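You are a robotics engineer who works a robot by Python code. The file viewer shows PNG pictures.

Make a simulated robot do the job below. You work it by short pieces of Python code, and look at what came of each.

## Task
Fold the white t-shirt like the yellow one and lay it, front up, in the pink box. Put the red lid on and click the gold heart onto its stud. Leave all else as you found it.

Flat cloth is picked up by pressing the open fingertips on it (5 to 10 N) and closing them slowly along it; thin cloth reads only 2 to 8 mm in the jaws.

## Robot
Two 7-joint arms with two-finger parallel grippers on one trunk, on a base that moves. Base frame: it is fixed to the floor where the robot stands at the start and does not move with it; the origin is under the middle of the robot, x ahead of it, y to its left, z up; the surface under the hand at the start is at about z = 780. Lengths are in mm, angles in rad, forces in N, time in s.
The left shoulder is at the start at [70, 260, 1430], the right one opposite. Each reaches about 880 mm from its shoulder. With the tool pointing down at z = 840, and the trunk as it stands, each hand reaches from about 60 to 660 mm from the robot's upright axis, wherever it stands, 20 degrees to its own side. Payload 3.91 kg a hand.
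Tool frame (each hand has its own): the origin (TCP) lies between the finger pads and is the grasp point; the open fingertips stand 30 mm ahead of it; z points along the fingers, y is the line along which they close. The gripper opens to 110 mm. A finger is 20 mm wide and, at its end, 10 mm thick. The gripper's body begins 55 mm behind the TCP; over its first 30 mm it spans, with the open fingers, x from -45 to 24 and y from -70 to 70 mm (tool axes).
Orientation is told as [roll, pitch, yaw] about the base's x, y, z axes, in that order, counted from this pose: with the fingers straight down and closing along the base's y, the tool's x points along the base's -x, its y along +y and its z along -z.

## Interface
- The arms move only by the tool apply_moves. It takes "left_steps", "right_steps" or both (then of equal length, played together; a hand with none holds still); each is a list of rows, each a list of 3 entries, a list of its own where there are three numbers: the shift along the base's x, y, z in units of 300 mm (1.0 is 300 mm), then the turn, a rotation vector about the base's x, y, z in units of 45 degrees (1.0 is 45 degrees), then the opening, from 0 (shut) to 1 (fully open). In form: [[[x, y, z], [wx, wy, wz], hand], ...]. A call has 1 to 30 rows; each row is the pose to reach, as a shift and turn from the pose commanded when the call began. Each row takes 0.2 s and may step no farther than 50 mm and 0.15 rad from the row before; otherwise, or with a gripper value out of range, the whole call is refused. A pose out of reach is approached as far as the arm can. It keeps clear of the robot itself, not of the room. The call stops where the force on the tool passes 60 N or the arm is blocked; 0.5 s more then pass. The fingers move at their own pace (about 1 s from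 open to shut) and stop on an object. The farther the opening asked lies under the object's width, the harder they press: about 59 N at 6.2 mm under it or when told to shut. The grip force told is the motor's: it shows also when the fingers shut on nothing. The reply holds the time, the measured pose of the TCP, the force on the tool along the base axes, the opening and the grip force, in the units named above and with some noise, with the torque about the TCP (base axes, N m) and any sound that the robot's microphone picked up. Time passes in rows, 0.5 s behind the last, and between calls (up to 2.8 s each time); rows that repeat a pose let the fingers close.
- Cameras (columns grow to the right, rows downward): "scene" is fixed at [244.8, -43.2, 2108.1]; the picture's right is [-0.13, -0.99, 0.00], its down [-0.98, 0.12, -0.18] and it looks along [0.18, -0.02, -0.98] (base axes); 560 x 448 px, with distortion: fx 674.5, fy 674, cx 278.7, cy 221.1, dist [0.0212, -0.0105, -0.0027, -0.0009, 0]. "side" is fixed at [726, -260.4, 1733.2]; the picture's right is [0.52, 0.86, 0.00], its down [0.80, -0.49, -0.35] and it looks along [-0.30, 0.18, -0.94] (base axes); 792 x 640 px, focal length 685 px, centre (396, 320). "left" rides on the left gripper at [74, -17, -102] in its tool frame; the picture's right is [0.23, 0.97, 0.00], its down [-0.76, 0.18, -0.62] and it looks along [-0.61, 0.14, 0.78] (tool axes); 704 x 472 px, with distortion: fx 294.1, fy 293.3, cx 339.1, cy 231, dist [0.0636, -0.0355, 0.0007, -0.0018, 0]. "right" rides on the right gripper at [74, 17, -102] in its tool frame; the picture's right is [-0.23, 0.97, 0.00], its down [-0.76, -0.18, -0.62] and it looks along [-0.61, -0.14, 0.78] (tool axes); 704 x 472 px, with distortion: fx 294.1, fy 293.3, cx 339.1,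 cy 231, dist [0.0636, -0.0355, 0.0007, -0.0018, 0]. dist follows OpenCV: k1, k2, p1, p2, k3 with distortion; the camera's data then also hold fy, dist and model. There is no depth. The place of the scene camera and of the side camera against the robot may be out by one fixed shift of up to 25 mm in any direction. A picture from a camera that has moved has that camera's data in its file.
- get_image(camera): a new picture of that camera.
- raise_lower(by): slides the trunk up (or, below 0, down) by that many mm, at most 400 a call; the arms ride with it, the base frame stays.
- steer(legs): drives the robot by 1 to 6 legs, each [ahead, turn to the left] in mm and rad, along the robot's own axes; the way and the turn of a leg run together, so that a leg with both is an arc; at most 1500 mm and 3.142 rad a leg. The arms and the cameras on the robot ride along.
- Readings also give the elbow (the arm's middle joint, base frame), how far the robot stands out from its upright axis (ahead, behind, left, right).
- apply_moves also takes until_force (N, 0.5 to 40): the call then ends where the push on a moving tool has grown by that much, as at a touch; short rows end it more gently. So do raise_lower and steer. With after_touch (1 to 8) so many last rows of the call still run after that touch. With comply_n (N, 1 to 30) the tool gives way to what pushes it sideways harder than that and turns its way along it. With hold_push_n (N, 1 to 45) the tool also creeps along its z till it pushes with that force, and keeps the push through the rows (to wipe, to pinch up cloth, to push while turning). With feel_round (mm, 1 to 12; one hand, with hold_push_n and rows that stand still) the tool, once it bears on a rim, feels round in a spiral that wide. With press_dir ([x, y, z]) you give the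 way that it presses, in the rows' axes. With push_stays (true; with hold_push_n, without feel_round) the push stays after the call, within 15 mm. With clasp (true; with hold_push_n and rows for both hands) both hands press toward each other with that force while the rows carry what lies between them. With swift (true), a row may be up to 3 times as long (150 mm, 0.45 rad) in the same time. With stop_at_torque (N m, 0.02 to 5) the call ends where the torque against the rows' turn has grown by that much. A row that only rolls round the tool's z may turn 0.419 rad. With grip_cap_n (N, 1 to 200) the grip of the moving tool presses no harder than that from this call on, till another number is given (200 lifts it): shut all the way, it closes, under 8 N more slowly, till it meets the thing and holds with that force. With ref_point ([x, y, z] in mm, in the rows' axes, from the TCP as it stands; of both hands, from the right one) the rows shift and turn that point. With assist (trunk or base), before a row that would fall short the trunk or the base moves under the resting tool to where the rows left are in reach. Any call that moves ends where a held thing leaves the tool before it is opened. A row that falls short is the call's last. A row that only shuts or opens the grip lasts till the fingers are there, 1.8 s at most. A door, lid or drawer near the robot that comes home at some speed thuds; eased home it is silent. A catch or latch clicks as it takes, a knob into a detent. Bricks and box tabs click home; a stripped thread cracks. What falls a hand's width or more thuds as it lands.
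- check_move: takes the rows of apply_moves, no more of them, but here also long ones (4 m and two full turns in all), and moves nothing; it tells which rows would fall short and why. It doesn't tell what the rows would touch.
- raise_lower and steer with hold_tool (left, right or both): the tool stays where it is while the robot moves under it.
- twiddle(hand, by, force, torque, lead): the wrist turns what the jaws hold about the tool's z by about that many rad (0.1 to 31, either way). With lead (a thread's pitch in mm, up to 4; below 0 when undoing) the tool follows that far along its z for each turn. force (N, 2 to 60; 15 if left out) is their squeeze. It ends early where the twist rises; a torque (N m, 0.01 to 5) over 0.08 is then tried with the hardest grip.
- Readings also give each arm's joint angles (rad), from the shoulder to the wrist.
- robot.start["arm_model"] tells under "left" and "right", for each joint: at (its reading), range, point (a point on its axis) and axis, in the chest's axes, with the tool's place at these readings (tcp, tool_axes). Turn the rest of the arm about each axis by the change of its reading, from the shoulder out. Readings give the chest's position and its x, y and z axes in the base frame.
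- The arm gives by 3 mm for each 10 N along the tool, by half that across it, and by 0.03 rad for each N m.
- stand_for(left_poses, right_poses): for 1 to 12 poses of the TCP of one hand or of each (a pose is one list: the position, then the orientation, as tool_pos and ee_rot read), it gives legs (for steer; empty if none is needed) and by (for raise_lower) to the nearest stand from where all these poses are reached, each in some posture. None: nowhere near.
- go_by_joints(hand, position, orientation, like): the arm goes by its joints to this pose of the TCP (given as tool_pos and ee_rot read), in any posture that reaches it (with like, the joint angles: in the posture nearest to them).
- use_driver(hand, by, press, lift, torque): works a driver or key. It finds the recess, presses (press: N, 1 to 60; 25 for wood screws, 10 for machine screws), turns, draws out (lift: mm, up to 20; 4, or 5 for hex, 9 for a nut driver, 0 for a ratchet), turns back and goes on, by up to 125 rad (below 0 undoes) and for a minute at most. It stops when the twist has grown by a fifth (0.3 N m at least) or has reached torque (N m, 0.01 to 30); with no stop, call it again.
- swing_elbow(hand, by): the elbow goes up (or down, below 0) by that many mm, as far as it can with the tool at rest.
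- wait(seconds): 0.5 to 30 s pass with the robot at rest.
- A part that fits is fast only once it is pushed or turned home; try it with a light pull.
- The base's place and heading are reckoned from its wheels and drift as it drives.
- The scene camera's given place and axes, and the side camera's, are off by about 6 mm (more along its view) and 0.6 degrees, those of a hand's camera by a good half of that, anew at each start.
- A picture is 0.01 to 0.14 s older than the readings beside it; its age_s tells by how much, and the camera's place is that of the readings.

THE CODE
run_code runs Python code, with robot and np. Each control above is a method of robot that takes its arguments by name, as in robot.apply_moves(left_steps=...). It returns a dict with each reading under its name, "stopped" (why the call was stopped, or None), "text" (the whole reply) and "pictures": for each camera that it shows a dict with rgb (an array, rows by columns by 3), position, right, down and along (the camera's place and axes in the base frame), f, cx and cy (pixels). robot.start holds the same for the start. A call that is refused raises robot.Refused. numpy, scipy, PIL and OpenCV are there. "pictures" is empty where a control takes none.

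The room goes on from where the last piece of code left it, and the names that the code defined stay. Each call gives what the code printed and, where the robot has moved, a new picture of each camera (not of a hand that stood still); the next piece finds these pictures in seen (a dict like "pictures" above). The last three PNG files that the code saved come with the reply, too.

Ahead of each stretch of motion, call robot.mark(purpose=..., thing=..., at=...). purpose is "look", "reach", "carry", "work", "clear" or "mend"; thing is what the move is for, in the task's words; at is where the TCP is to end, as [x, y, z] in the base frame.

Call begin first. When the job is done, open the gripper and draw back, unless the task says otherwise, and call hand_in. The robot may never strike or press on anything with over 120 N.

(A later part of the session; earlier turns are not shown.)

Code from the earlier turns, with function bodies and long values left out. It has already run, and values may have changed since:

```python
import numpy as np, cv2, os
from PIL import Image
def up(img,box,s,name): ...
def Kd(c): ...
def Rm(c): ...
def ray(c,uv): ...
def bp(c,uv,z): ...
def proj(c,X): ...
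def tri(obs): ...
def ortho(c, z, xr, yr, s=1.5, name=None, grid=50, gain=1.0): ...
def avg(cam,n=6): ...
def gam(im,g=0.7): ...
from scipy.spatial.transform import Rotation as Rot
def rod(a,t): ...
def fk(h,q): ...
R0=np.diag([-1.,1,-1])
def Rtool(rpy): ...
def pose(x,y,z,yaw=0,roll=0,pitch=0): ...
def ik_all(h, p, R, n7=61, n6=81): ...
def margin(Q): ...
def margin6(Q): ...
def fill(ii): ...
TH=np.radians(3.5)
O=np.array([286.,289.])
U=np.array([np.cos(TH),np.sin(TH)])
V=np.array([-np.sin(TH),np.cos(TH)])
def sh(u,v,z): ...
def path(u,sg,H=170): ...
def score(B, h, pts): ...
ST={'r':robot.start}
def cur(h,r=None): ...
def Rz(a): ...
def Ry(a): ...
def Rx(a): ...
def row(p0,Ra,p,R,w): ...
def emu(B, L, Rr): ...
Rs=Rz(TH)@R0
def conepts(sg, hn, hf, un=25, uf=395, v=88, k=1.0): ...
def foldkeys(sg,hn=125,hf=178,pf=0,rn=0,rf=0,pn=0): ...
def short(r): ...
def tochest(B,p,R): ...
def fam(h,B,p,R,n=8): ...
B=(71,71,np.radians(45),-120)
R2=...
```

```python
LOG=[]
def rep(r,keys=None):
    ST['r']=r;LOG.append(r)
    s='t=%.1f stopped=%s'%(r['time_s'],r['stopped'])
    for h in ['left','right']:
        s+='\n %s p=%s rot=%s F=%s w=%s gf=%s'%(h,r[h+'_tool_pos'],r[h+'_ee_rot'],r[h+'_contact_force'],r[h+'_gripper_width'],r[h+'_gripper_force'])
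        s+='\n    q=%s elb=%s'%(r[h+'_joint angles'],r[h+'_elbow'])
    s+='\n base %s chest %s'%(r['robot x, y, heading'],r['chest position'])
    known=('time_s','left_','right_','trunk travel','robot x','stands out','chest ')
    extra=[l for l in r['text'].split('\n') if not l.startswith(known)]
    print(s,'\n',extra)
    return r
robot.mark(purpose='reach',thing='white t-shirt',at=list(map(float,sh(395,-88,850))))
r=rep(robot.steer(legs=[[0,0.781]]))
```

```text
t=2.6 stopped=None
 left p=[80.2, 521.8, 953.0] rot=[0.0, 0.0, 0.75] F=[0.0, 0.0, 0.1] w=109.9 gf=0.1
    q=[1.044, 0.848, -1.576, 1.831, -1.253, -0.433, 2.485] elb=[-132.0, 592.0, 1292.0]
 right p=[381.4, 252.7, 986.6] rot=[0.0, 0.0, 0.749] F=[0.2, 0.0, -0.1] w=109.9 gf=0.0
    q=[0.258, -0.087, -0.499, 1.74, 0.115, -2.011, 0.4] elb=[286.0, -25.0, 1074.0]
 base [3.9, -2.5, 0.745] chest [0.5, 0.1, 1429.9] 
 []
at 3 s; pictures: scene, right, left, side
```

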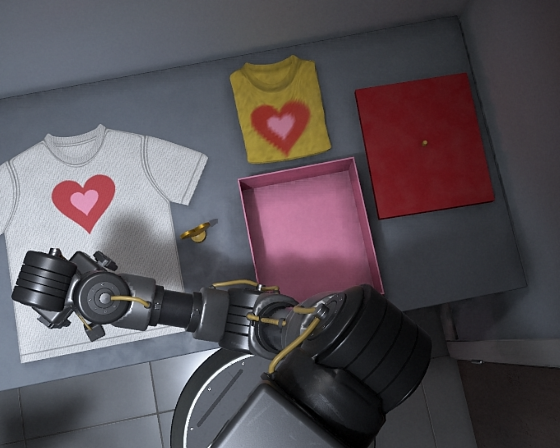

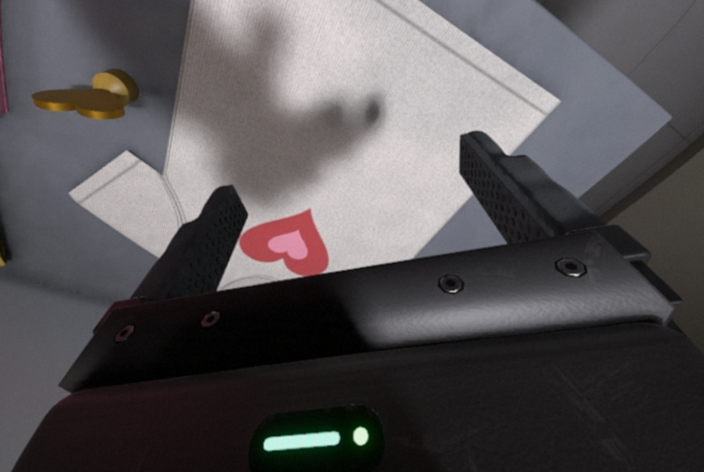

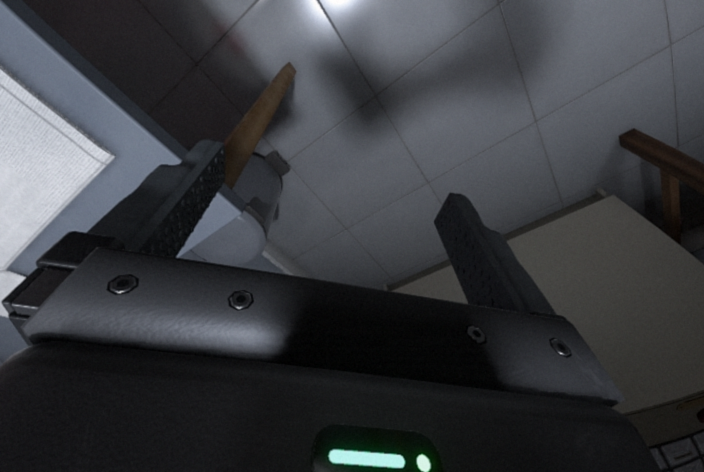

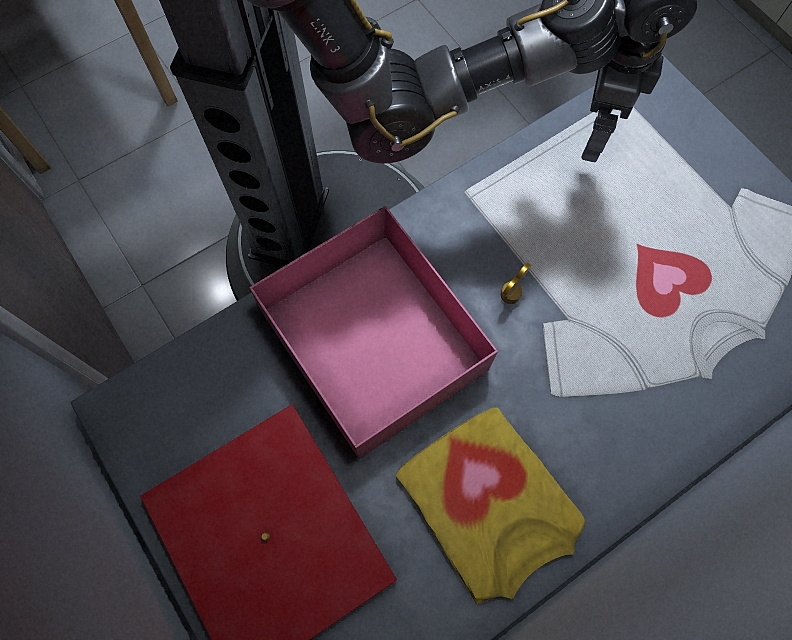

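```python
S1={k:avg(k) for k in ['scene','side','right','left']}
print('leg foot',bp(S1['left'],(290,66),0))
r=rep(robot.steer(legs=[[100,0.04]]))
S2={k:avg(k) for k in ['scene','side','right','left']}
ims=[ortho(c,781,(220,760),(30,600),1.4,None) for c in [S1['right'],S2['right'],S2['scene'],S2['side']]]
Image.fromarray(np.vstack([np.hstack(ims[:2]),np.hstack(ims[2:])])).save('a.png')
```

```text
leg foot [264.36161741 521.8857436    0.        ]
t=4.3 stopped=None
 left p=[132.6, 593.4, 952.9] rot=[0.0, 0.0, 0.785] F=[0.1, 0.2, -0.2] w=109.9 gf=0.1
    q=[1.044, 0.848, -1.576, 1.829, -1.253, -0.433, 2.485] elb=[-81.0, 656.0, 1292.0]
 right p=[443.2, 335.2, 986.7] rot=[0.0, 0.0, 0.784] F=[0.8, -0.7, 0.2] w=109.9 gf=0.1
    q=[0.258, -0.087, -0.499, 1.74, 0.115, -2.011, 0.4] elb=[358.0, 54.0, 1074.0]
 base [70.2, 72.2, 0.791] chest [71.1, 69.2, 1429.9] 
 []
at 4 s; pictures: scene, right, left, side, a.png
```

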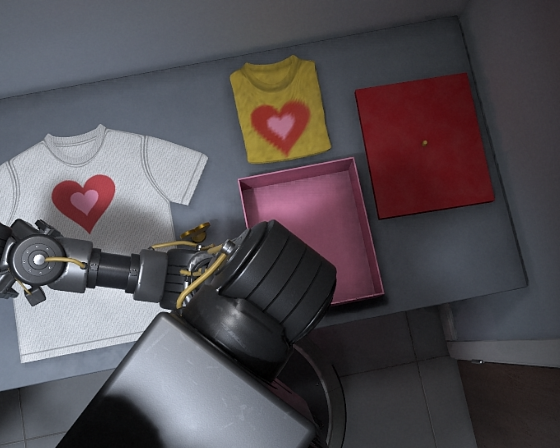

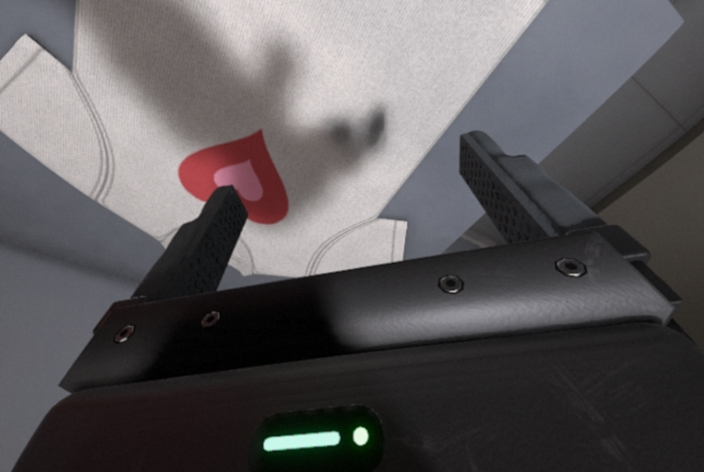

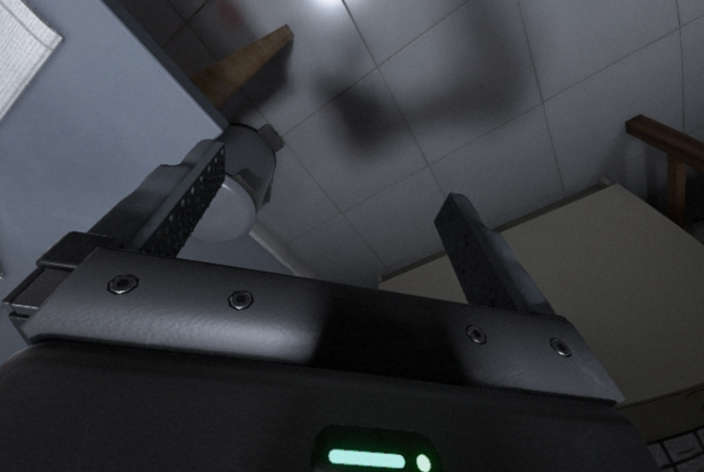

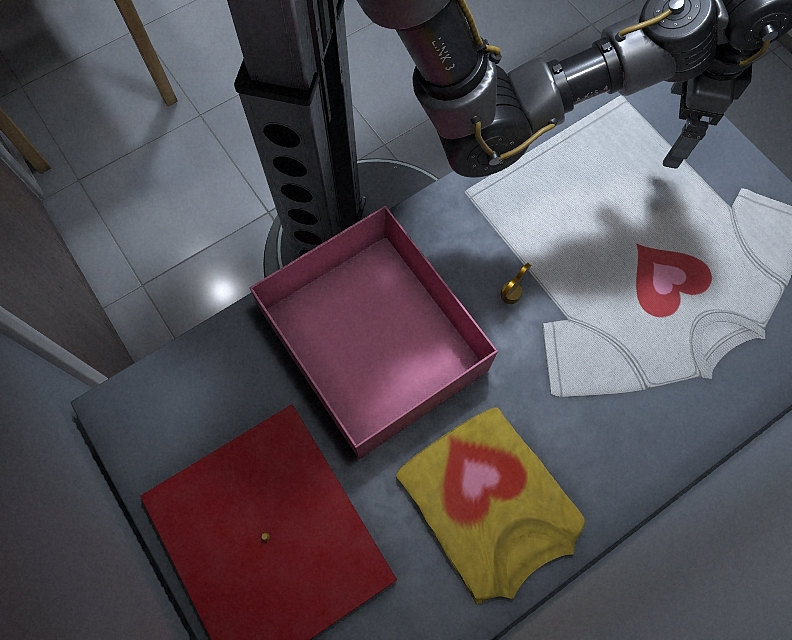

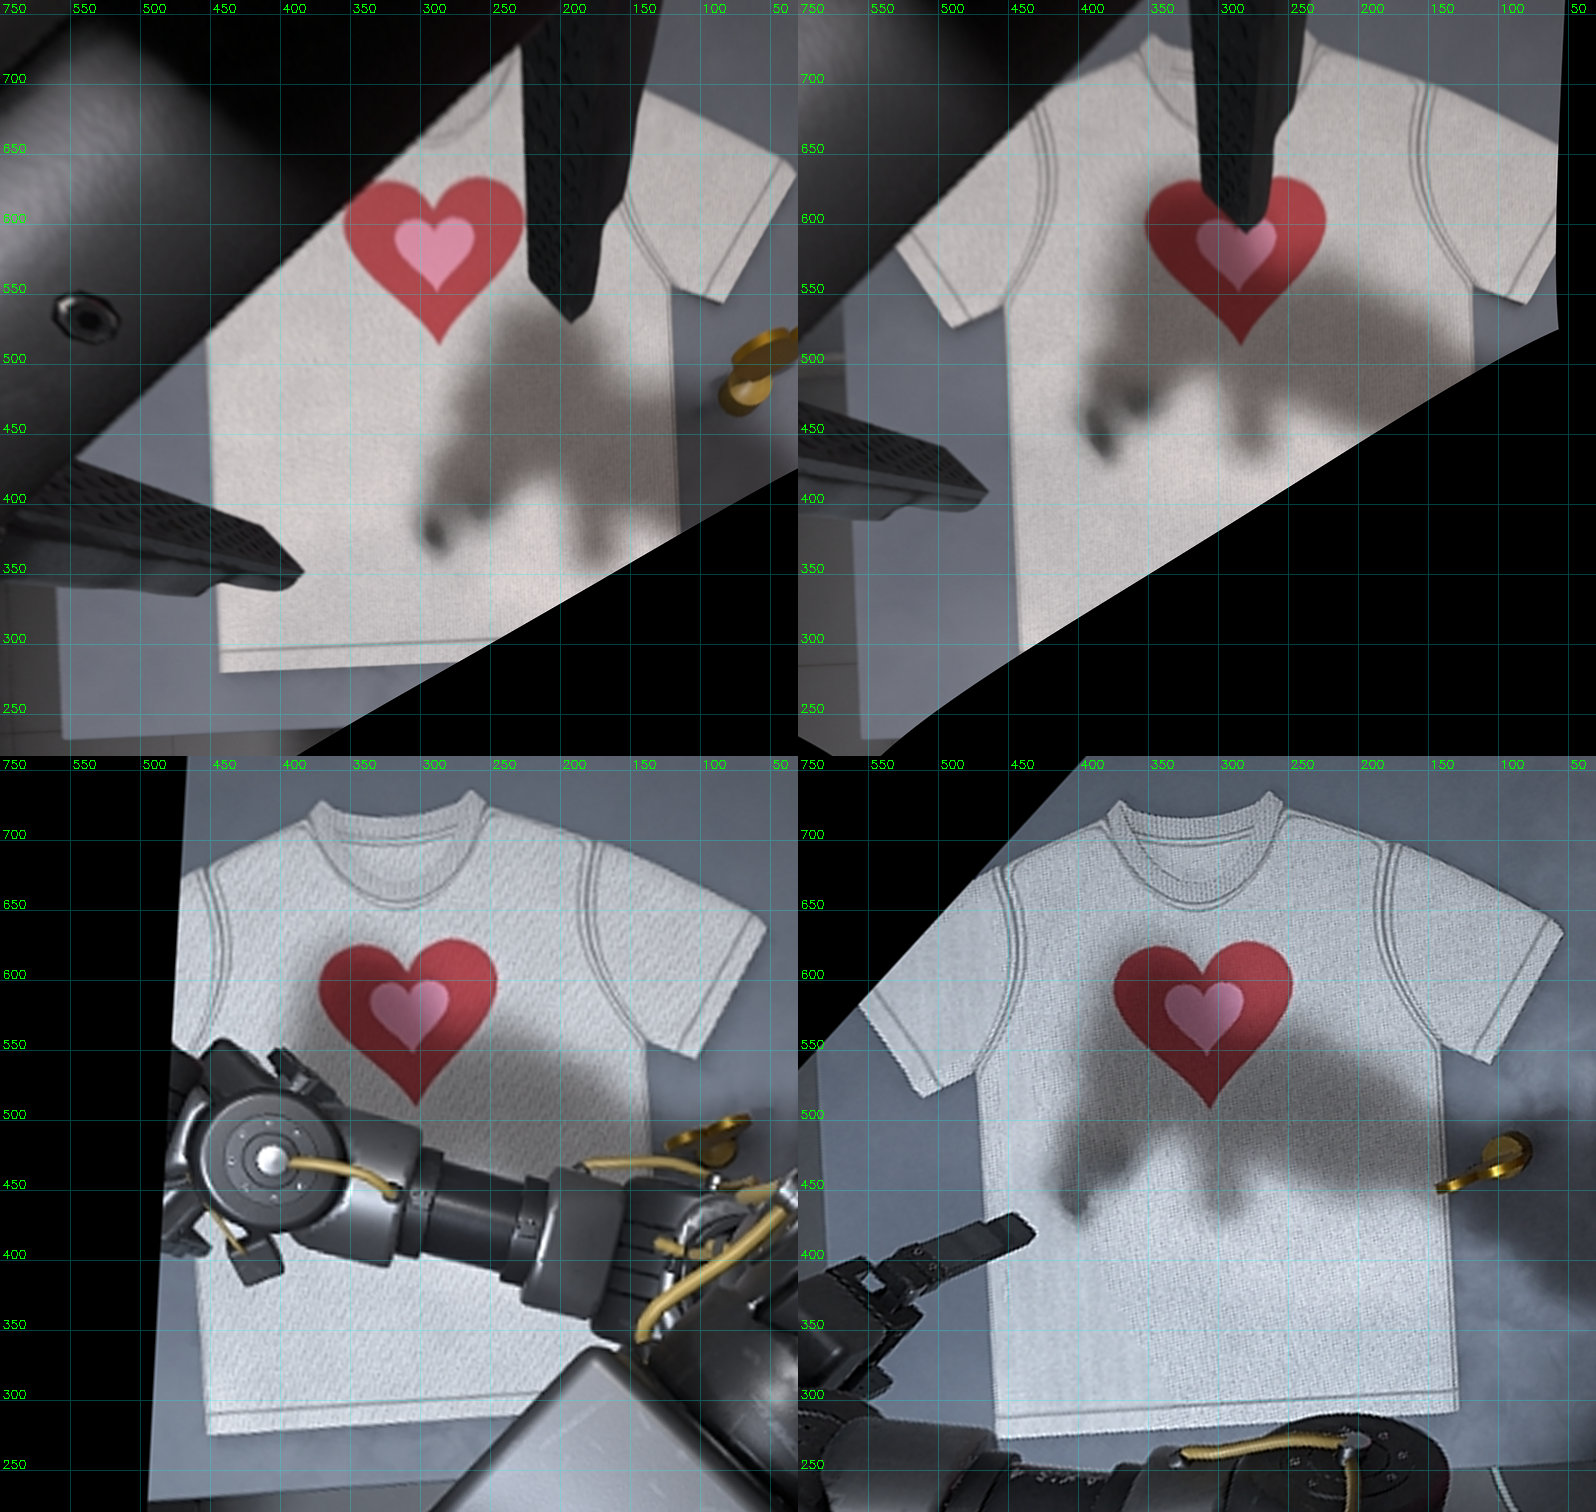

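```python
from scipy.spatial.transform import Slerp
from scipy.interpolate import PchipInterpolator
def setshirt(o,th):
    global O,TH,U,V,Rs
    O=np.array(o,float);TH=np.radians(th);U=np.array([np.cos(TH),np.sin(TH)]);V=np.array([-np.sin(TH),np.cos(TH)]);Rs=Rz(TH)@R0
setshirt((290,276),2.2)
GW={'left':110.,'right':110.}
def ease(n,a=0.25,b=0.25):
    t=(np.arange(n)+.5)/n
    v=np.minimum(1,np.minimum(t/a if a else 9,(1-t)/b if b else 9));v=np.maximum(v,0.15)
    return np.cumsum(v)/v.sum()
def mk(h,keys,n,ts=None,a=.25,b=.25,start=None):
    # keys: list of (p,R,w); smooth path from the present pose
    p0,Ra=start or cur(h)
    ps=[p0]+[np.array(k[0],float) for k in keys];Rr=[Ra]+[k[1] for k in keys];ws=[GW[h]]+[k[2] for k in keys]
    if ts is None:
        d=[max(np.linalg.norm(ps[i+1]-ps[i]),333*Rot.from_matrix(Rr[i+1]@Rr[i].T).magnitude(),1e-3) for i in range(len(keys))]
        ts=np.cumsum(d)/np.sum(d)
    ts=np.r_[0,ts];s=np.clip(ease(n,a,b),0,ts[-1])
    Pp=PchipInterpolator(ts,np.array(ps))(s);Rq=Slerp(ts,Rot.from_matrix(np.array(Rr)))(s).as_matrix();W=np.interp(s,ts,ws)
    return [(Pp[i],Rq[i],W[i]) for i in range(n)]
def torows(h,path,start=None):
    p0,Ra=start or cur(h);return [row(p0,Ra,p,R,w) for p,R,w in path]
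def go(L=None,Rr=None,check=True,dry=False,starts={},**kw):
    a={}
    if L is not None:a['left_steps']=torows('left',L,starts.get('left'))
    if Rr is not None:a['right_steps']=torows('right',Rr,starts.get('right'))
    if check or dry:
        c=robot.check_move(**a)
        if dry or 'every row is in reach' not in c['text']:
            print('CHECK:',c['text']);return None
    r=robot.apply_moves(**a,**kw)
    if L is not None:GW['left']=L[-1][2]
    if Rr is not None:GW['right']=Rr[-1][2]
    return rep(r)
pl=sh(25,-88,865);pr=sh(398,-88,865)
L=mk('left',[(pl+[-25,70,45],Rz(TH+.12)@R0,45),(pl,Rs,36)],15)
Rr=mk('right',[(pr+[-40,15,50],Rz(TH+.1)@R0,45),(pr,Rs,36)],15,a=.15,b=.5)
print(pl,pr)
robot.mark(purpose='reach',thing='white t-shirt, right fold line',at=list(map(float,sh(398,-88,812))))
r=go(L,Rr)
```

```text
[318.35970011 189.02455858 865.        ] [691.08476793 203.34321137 865.        ]
t=8.0 stopped=None
 left p=[318.4, 188.4, 864.8] rot=[0.005, 0.002, 0.035] F=[0.0, 0.0, 0.2] w=35.1 gf=0.0
    q=[0.942, -0.323, -2.047, 1.351, -1.196, -0.525, 2.541] elb=[235.0, 393.0, 1212.0]
 right p=[691.1, 203.2, 864.8] rot=[0.0, 0.004, 0.042] F=[0.0, -0.2, 0.0] w=35.9 gf=0.0
    q=[0.358, 0.051, 0.141, 1.206, 0.171, -1.571, 0.419] elb=[435.0, 31.0, 1087.0]
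 base [70.0, 72.0, 0.791] chest [71.3, 68.7, 1429.6] 
 ["left joints allow a turn about the tool's z of: [0.524, -0.698]", "right joints allow a turn about the tool's z of: [5.061, -6.283]"]
at 8 s; pictures: scene, right, left, side
```

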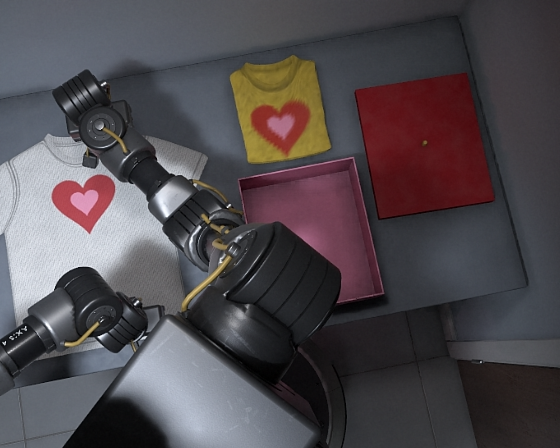

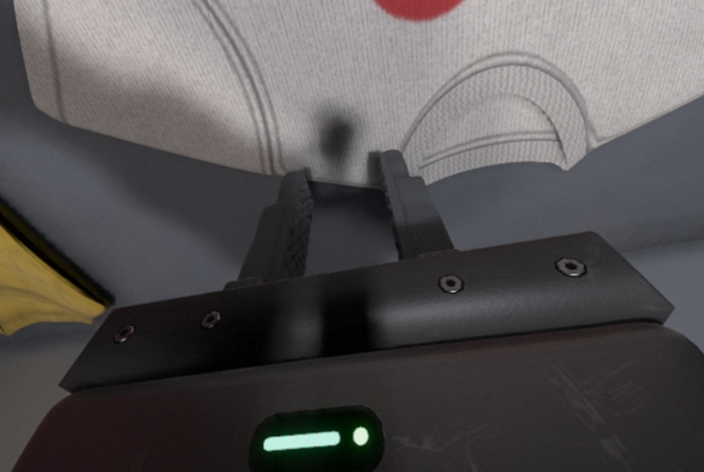

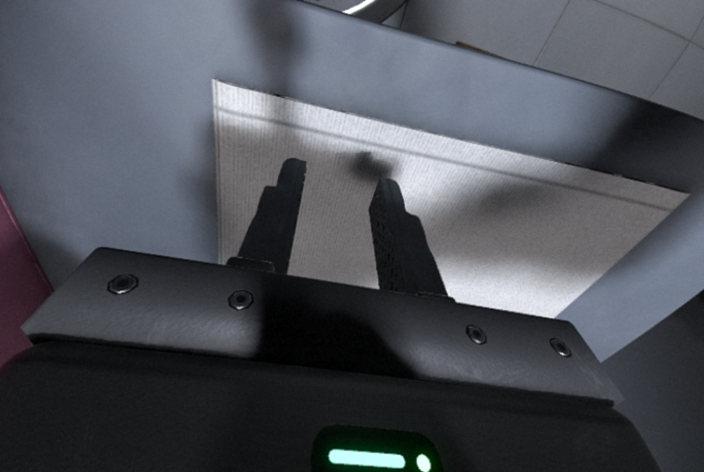

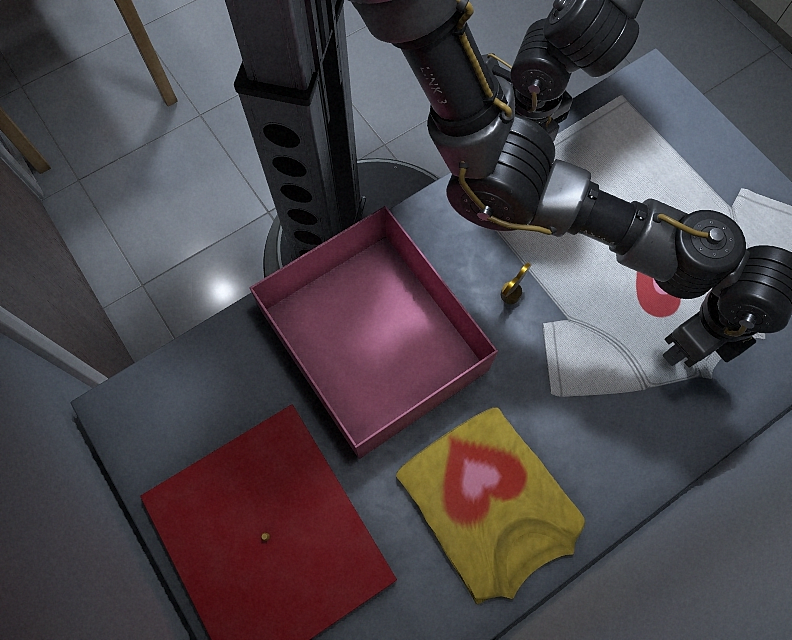

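```python
S3={k:avg(k,4) for k in ['scene','side','right','left']}
def mark_pts(im,xr,yr,s,pts,col=(255,0,255)):
    for p in pts: cv2.drawMarker(im,(int(round((yr[1]-p[1])*s)),int(round((xr[1]-p[0])*s))),col,cv2.MARKER_CROSS,14,1)
    return im
xr,yr=(600,760),(20,460);a=mark_pts(ortho(S3['right'],782,xr,yr,3,None,grid=20),xr,yr,3,[sh(398,-88,0),sh(398,0,0)])
xr=(250,410);b=mark_pts(ortho(S3['left'],782,xr,yr,3,None,grid=20),xr,yr,3,[sh(25,-88,0),sh(0,0,0),sh(0,-165,0),sh(0,165,0)])
Image.fromarray(np.vstack([a,b])).save('a.png')
up(gam(S3['right']['rgb'],.6),(0,160,160,360),5,'b.png')
```

```text
at 8 s; pictures: a.png, b.png
```

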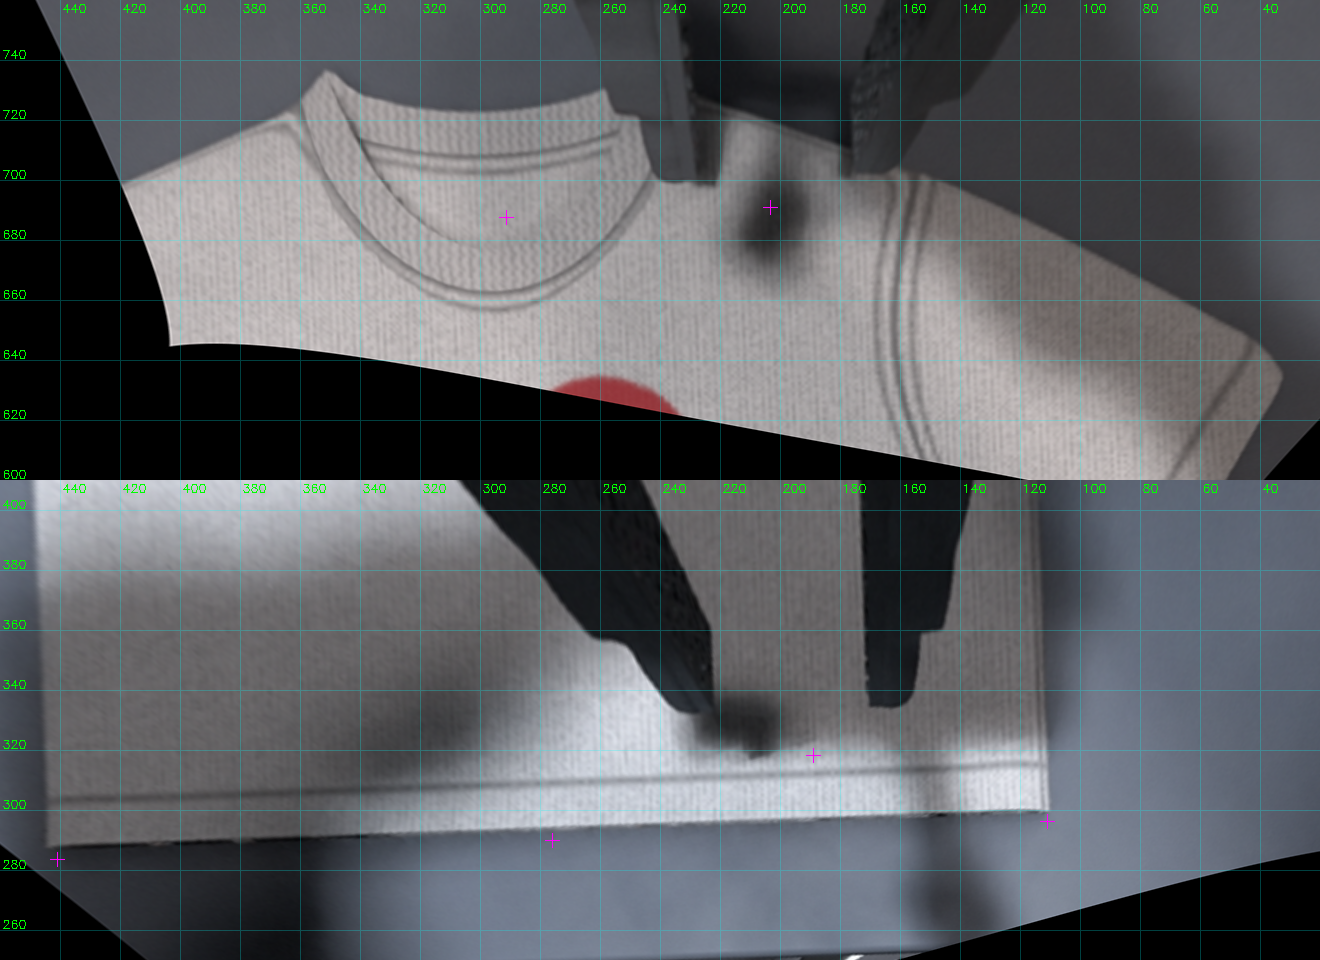

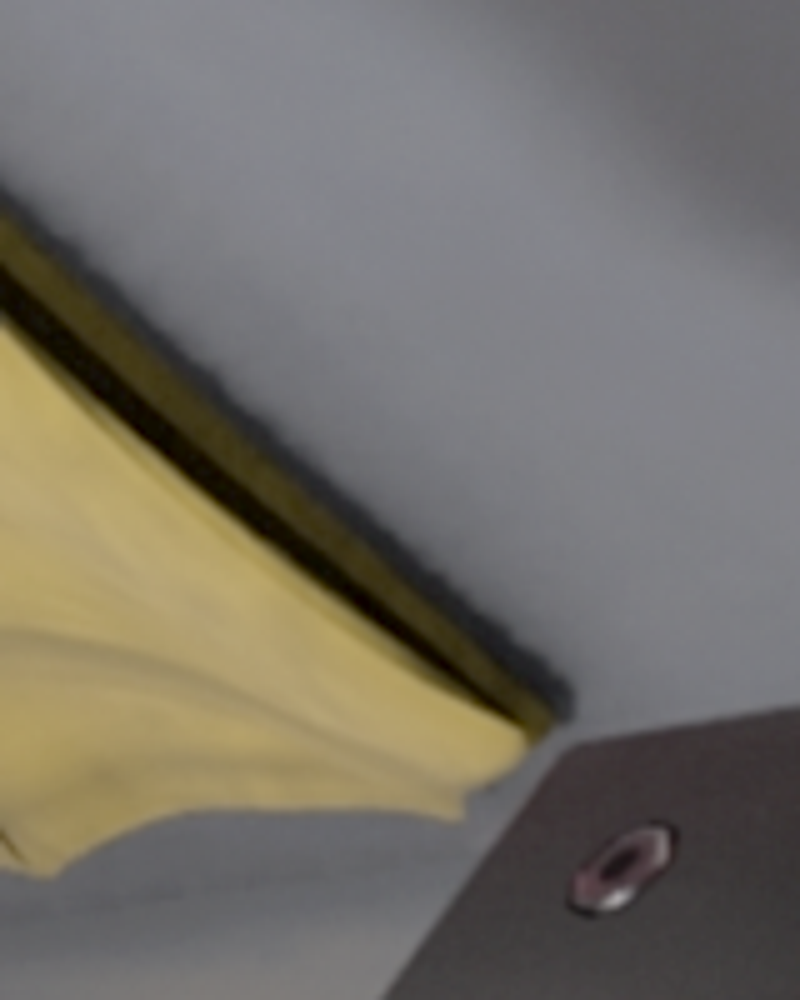

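```python
pl=sh(26,-88,821)+[0,1,0];pr=sh(398,-88,821)+[0,1,0]
r=go(mk('left',[(pl,Rs,36)],4),mk('right',[(pr,Rs,36)],4))
def still(w,n): return [[[0,0,0],[0,0,0],w/110]]*n
r=rep(robot.apply_moves(left_steps=still(36,8),right_steps=still(36,8),hold_push_n=7))
```

```text
t=9.1 stopped=None
 left p=[319.4, 190.5, 821.3] rot=[-0.003, -0.003, 0.045] F=[0.0, 0.0, 0.1] w=35.1 gf=0.0
    q=[0.806, -0.281, -1.977, 1.183, -1.121, -0.613, 2.306] elb=[206.0, 384.0, 1174.0]
 right p=[691.5, 204.6, 820.8] rot=[-0.002, -0.005, 0.035] F=[0.1, -0.2, 0.0] w=35.9 gf=0.1
    q=[0.386, 0.042, 0.162, 1.023, 0.161, -1.405, 0.426] elb=[440.0, 40.0, 1091.0]
 base [70.0, 72.0, 0.791] chest [71.3, 68.8, 1429.4] 
 ["left joints allow a turn about the tool's z of: [0.349, -1.047]", "right joints allow a turn about the tool's z of: [4.887, -6.283]"]
t=10.9 stopped=None
 left p=[319.2, 190.2, 812.3] rot=[0.0, -0.007, 0.045] F=[0.3, 1.4, 5.9] w=35.1 gf=0.0
    q=[0.791, -0.286, -1.99, 1.145, -1.087, -0.609, 2.271] elb=[204.0, 380.0, 1171.0]
 right p=[690.9, 203.8, 812.3] rot=[-0.002, -0.005, 0.033] F=[-0.6, -1.6, 7.5] w=35.9 gf=0.0
    q=[0.394, 0.042, 0.171, 0.979, 0.155, -1.368, 0.424] elb=[442.0, 42.0, 1093.0]
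 base [70.0, 72.0, 0.791] chest [69.8, 68.2, 1429.5] 
 ["left joints allow a turn about the tool's z of: [0.0, -1.047]", "right joints allow a turn about the tool's z of: [4.887, -6.283]"]
at 11 s; pictures: scene, right, left, side
```

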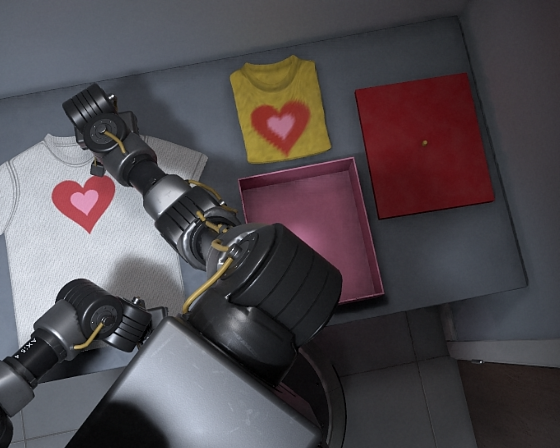

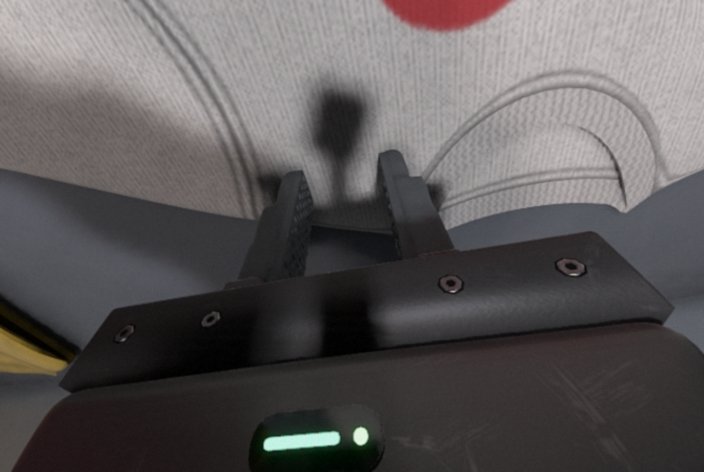

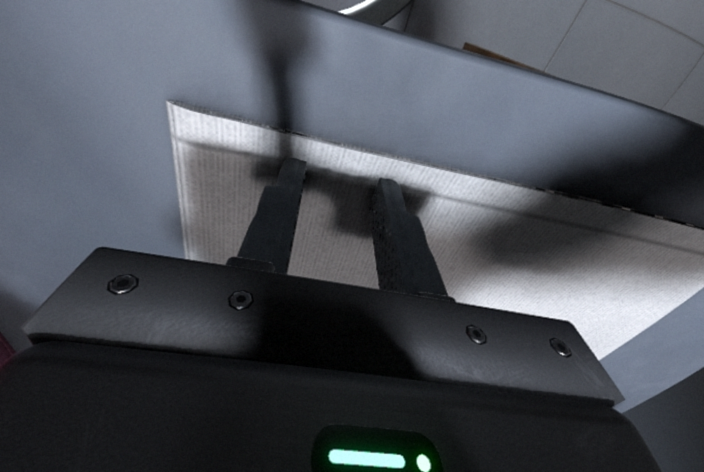

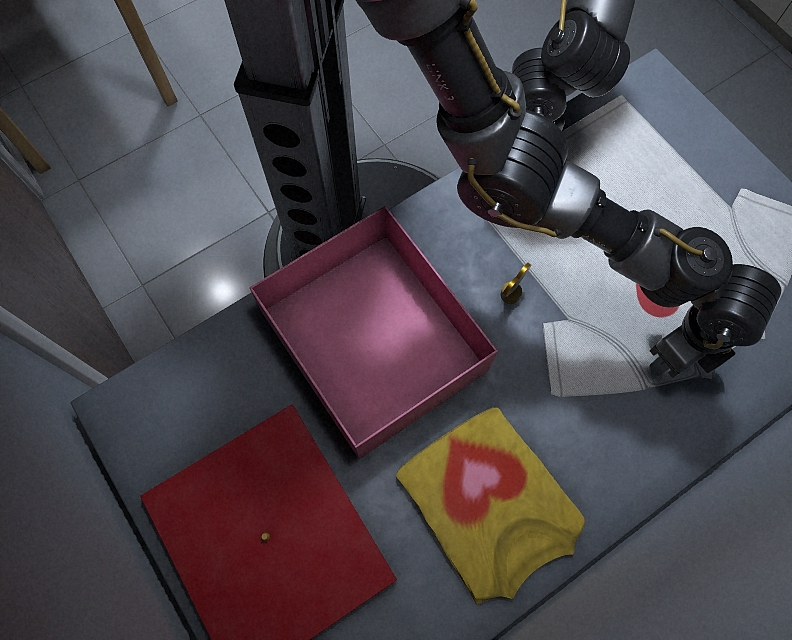

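```python
def closing(w0,step=4.5,hold=2):
    ws=list(np.arange(w0-step,2,-step))+[0]*(1+hold)
    return [[[0,0,0],[0,0,0],float(w)/110] for w in ws]
robot.mark(purpose='work',thing='white t-shirt, pinch right fold line',at=list(map(float,cur('right')[0])))
r=rep(robot.apply_moves(left_steps=closing(36),right_steps=closing(36),hold_push_n=7));GW.update(left=0,right=0)
up(gam(r['pictures']['left']['rgb'],.7),(140,60,560,320),3,'a.png');up(gam(r['pictures']['right']['rgb'],.7),(140,40,560,300),3,'b.png')
```

```text
t=19.3 stopped=None
 left p=[319.5, 189.7, 812.2] rot=[-0.004, -0.005, 0.044] F=[0.2, 0.9, 6.1] w=4.9 gf=5.8
    q=[0.787, -0.284, -1.983, 1.143, -1.089, -0.611, 2.262] elb=[203.0, 380.0, 1170.0]
 right p=[691.2, 204.5, 812.5] rot=[0.0, -0.007, 0.031] F=[-0.2, 0.5, 6.3] w=3.0 gf=58.9
    q=[0.396, 0.04, 0.173, 0.979, 0.157, -1.368, 0.424] elb=[442.0, 42.0, 1093.0]
 base [70.0, 72.0, 0.791] chest [69.9, 68.5, 1429.4] 
 ["left joints allow a turn about the tool's z of: [0.0, -1.047]", "right joints allow a turn about the tool's z of: [4.887, -6.283]"]
Traceback (most recent call last):
  File "code17", line 7, in <module>
    up(gam(r['pictures']['left']['rgb'],.7),(140,60,560,320),3,'a.png');up(gam(r['pictures']['right']['rgb'],.7),(140,40,560,300),3,'b.png')
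           ~~~~~~~~~~~~~^^^^^^^^
KeyError: 'left'
at 19 s; pictures: scene, right, left, side
```

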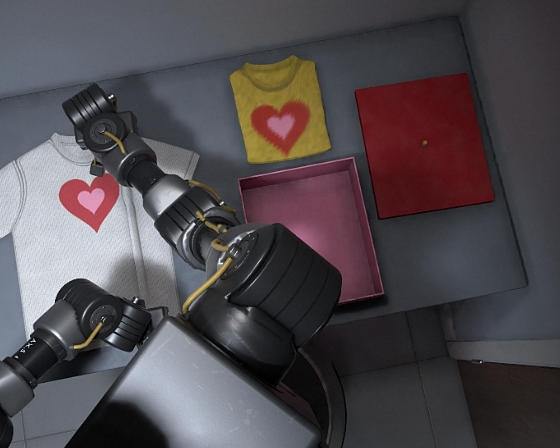

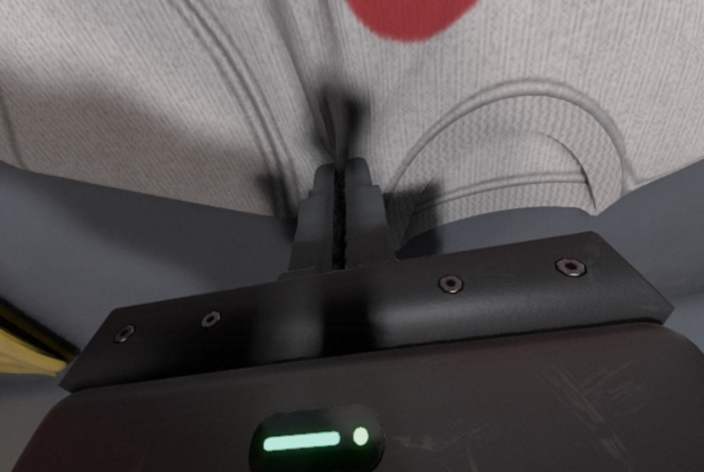

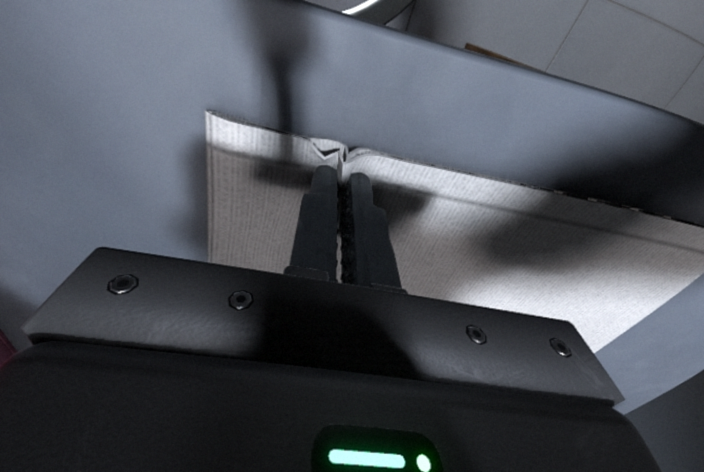

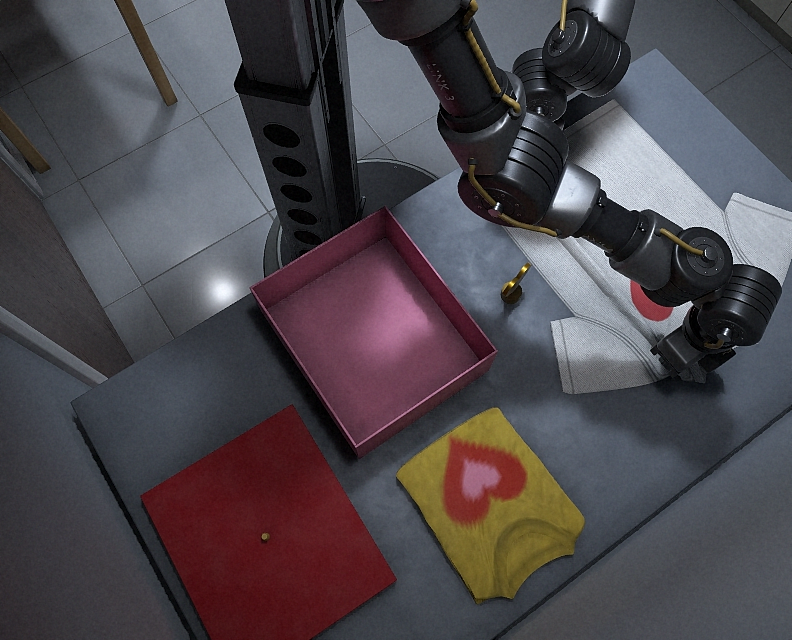

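```python
r=rep(robot.wait(seconds=0.5))
S4={k:avg(k,4) for k in ['right','left']}
up(gam(S4['left']['rgb'],.8),(260,110,420,230),8,'a.png');up(gam(S4['right']['rgb'],.7),(240,40,440,260),5,'b.png')
```

```text
t=19.9 stopped=None
 left p=[319.6, 189.7, 812.2] rot=[-0.004, -0.005, 0.044] F=[0.1, 0.8, 5.9] w=4.9 gf=6.3
    q=[0.787, -0.284, -1.983, 1.143, -1.089, -0.611, 2.262] elb=[203.0, 380.0, 1170.0]
 right p=[691.2, 204.5, 812.5] rot=[0.0, -0.007, 0.031] F=[-0.4, 0.4, 6.8] w=3.0 gf=59.3
    q=[0.396, 0.04, 0.173, 0.979, 0.157, -1.368, 0.424] elb=[442.0, 42.0, 1093.0]
 base [70.0, 72.0, 0.791] chest [70.0, 68.5, 1429.4] 
 []
at 20 s; pictures: scene, side, a.png, b.png
```

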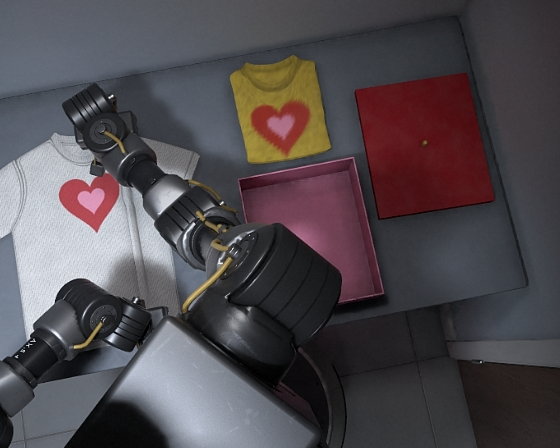

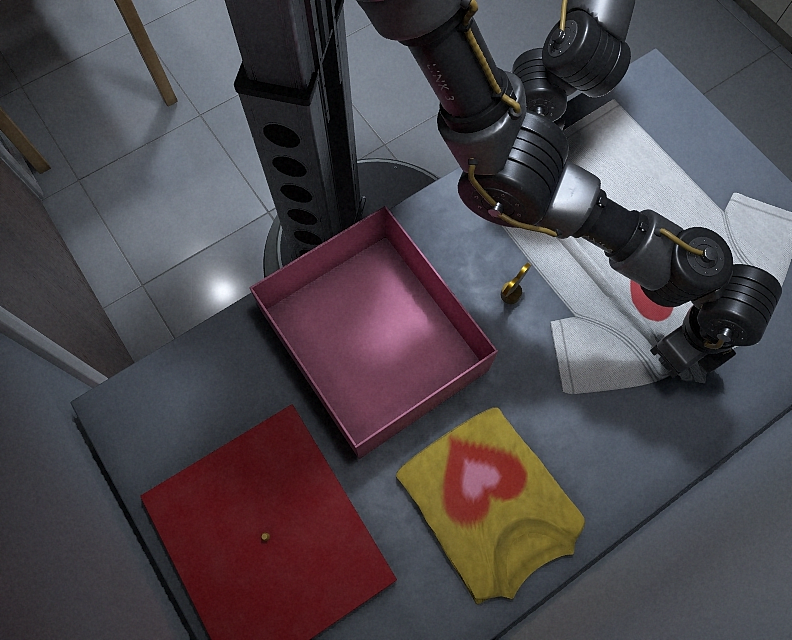

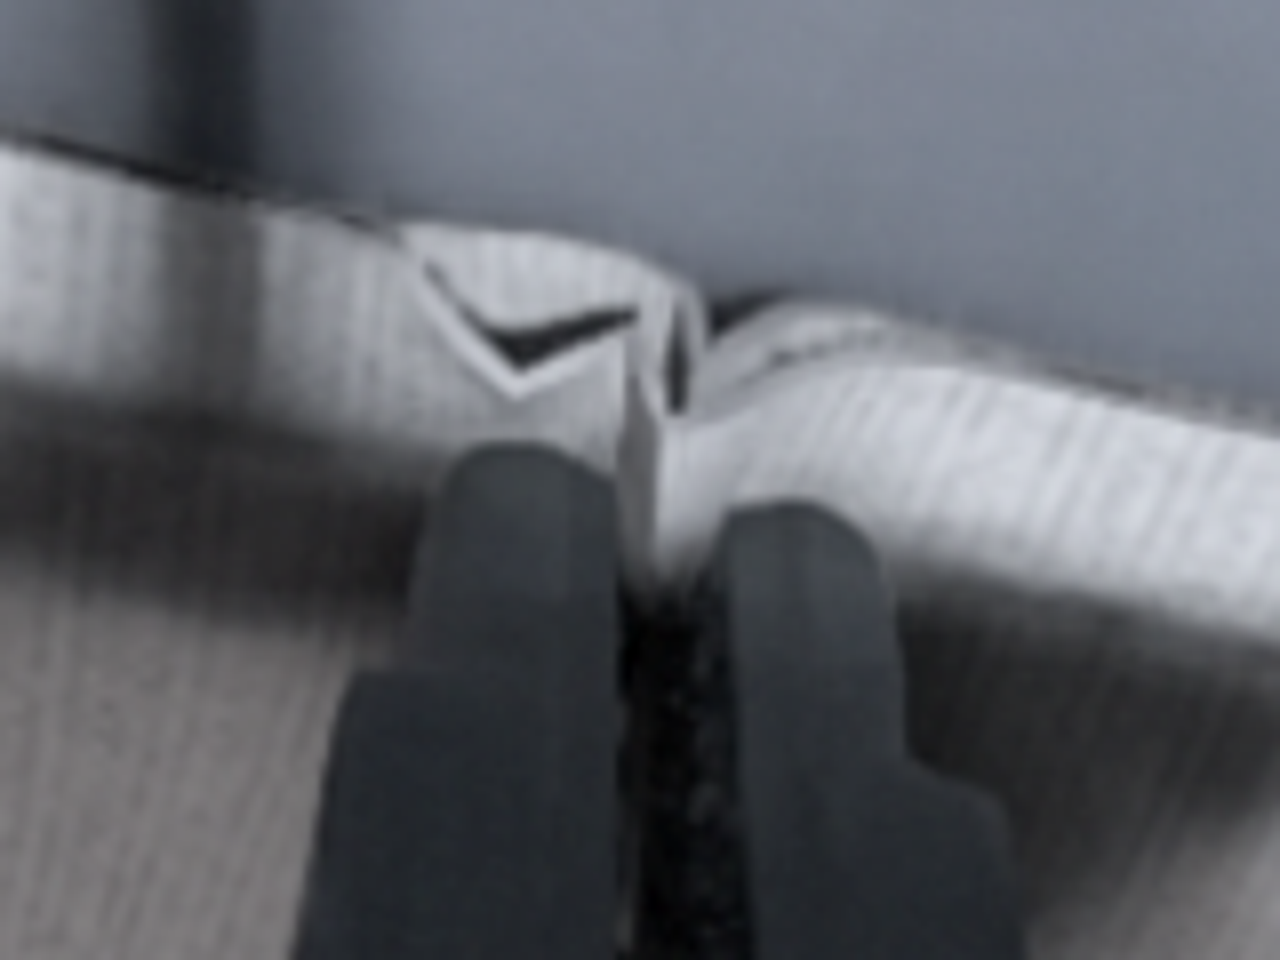

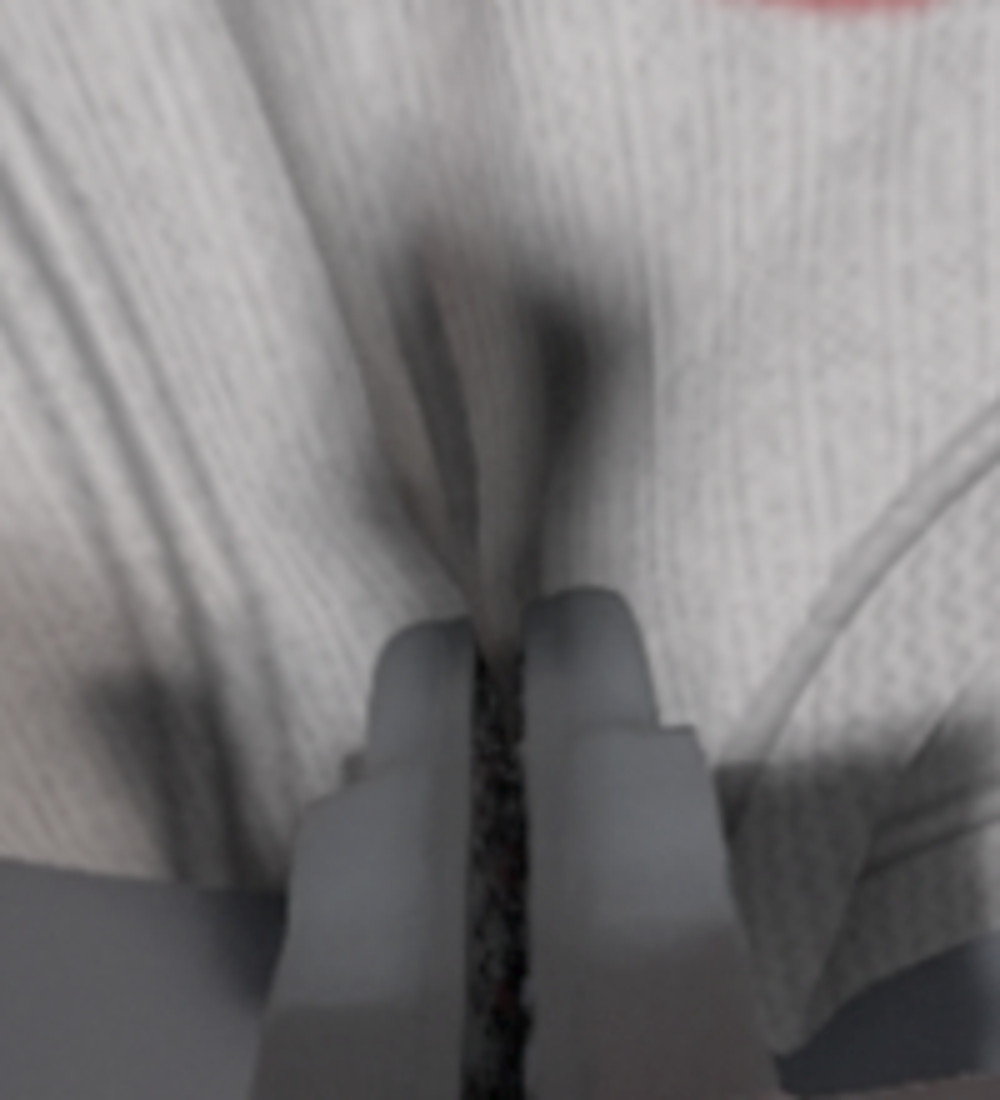

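```python
r=rep(robot.apply_moves(left_steps=still(0,1),grip_cap_n=40))
```

```text
t=20.3 stopped=None
 left p=[319.6, 190.0, 812.1] rot=[-0.005, -0.007, 0.042] F=[-0.2, 0.5, 8.0] w=3.0 gf=56.0
    q=[0.787, -0.283, -1.983, 1.145, -1.087, -0.611, 2.258] elb=[203.0, 380.0, 1170.0]
 right p=[691.2, 204.5, 812.5] rot=[0.002, -0.007, 0.031] F=[-0.2, 0.7, 6.6] w=3.0 gf=58.5
    q=[0.396, 0.04, 0.173, 0.979, 0.157, -1.367, 0.424] elb=[442.0, 42.0, 1093.0]
 base [70.0, 72.0, 0.791] chest [69.8, 68.4, 1429.5] 
 ["left joints allow a turn about the tool's z of: [0.0, -1.047]"]
at 20 s; pictures: scene, side
```

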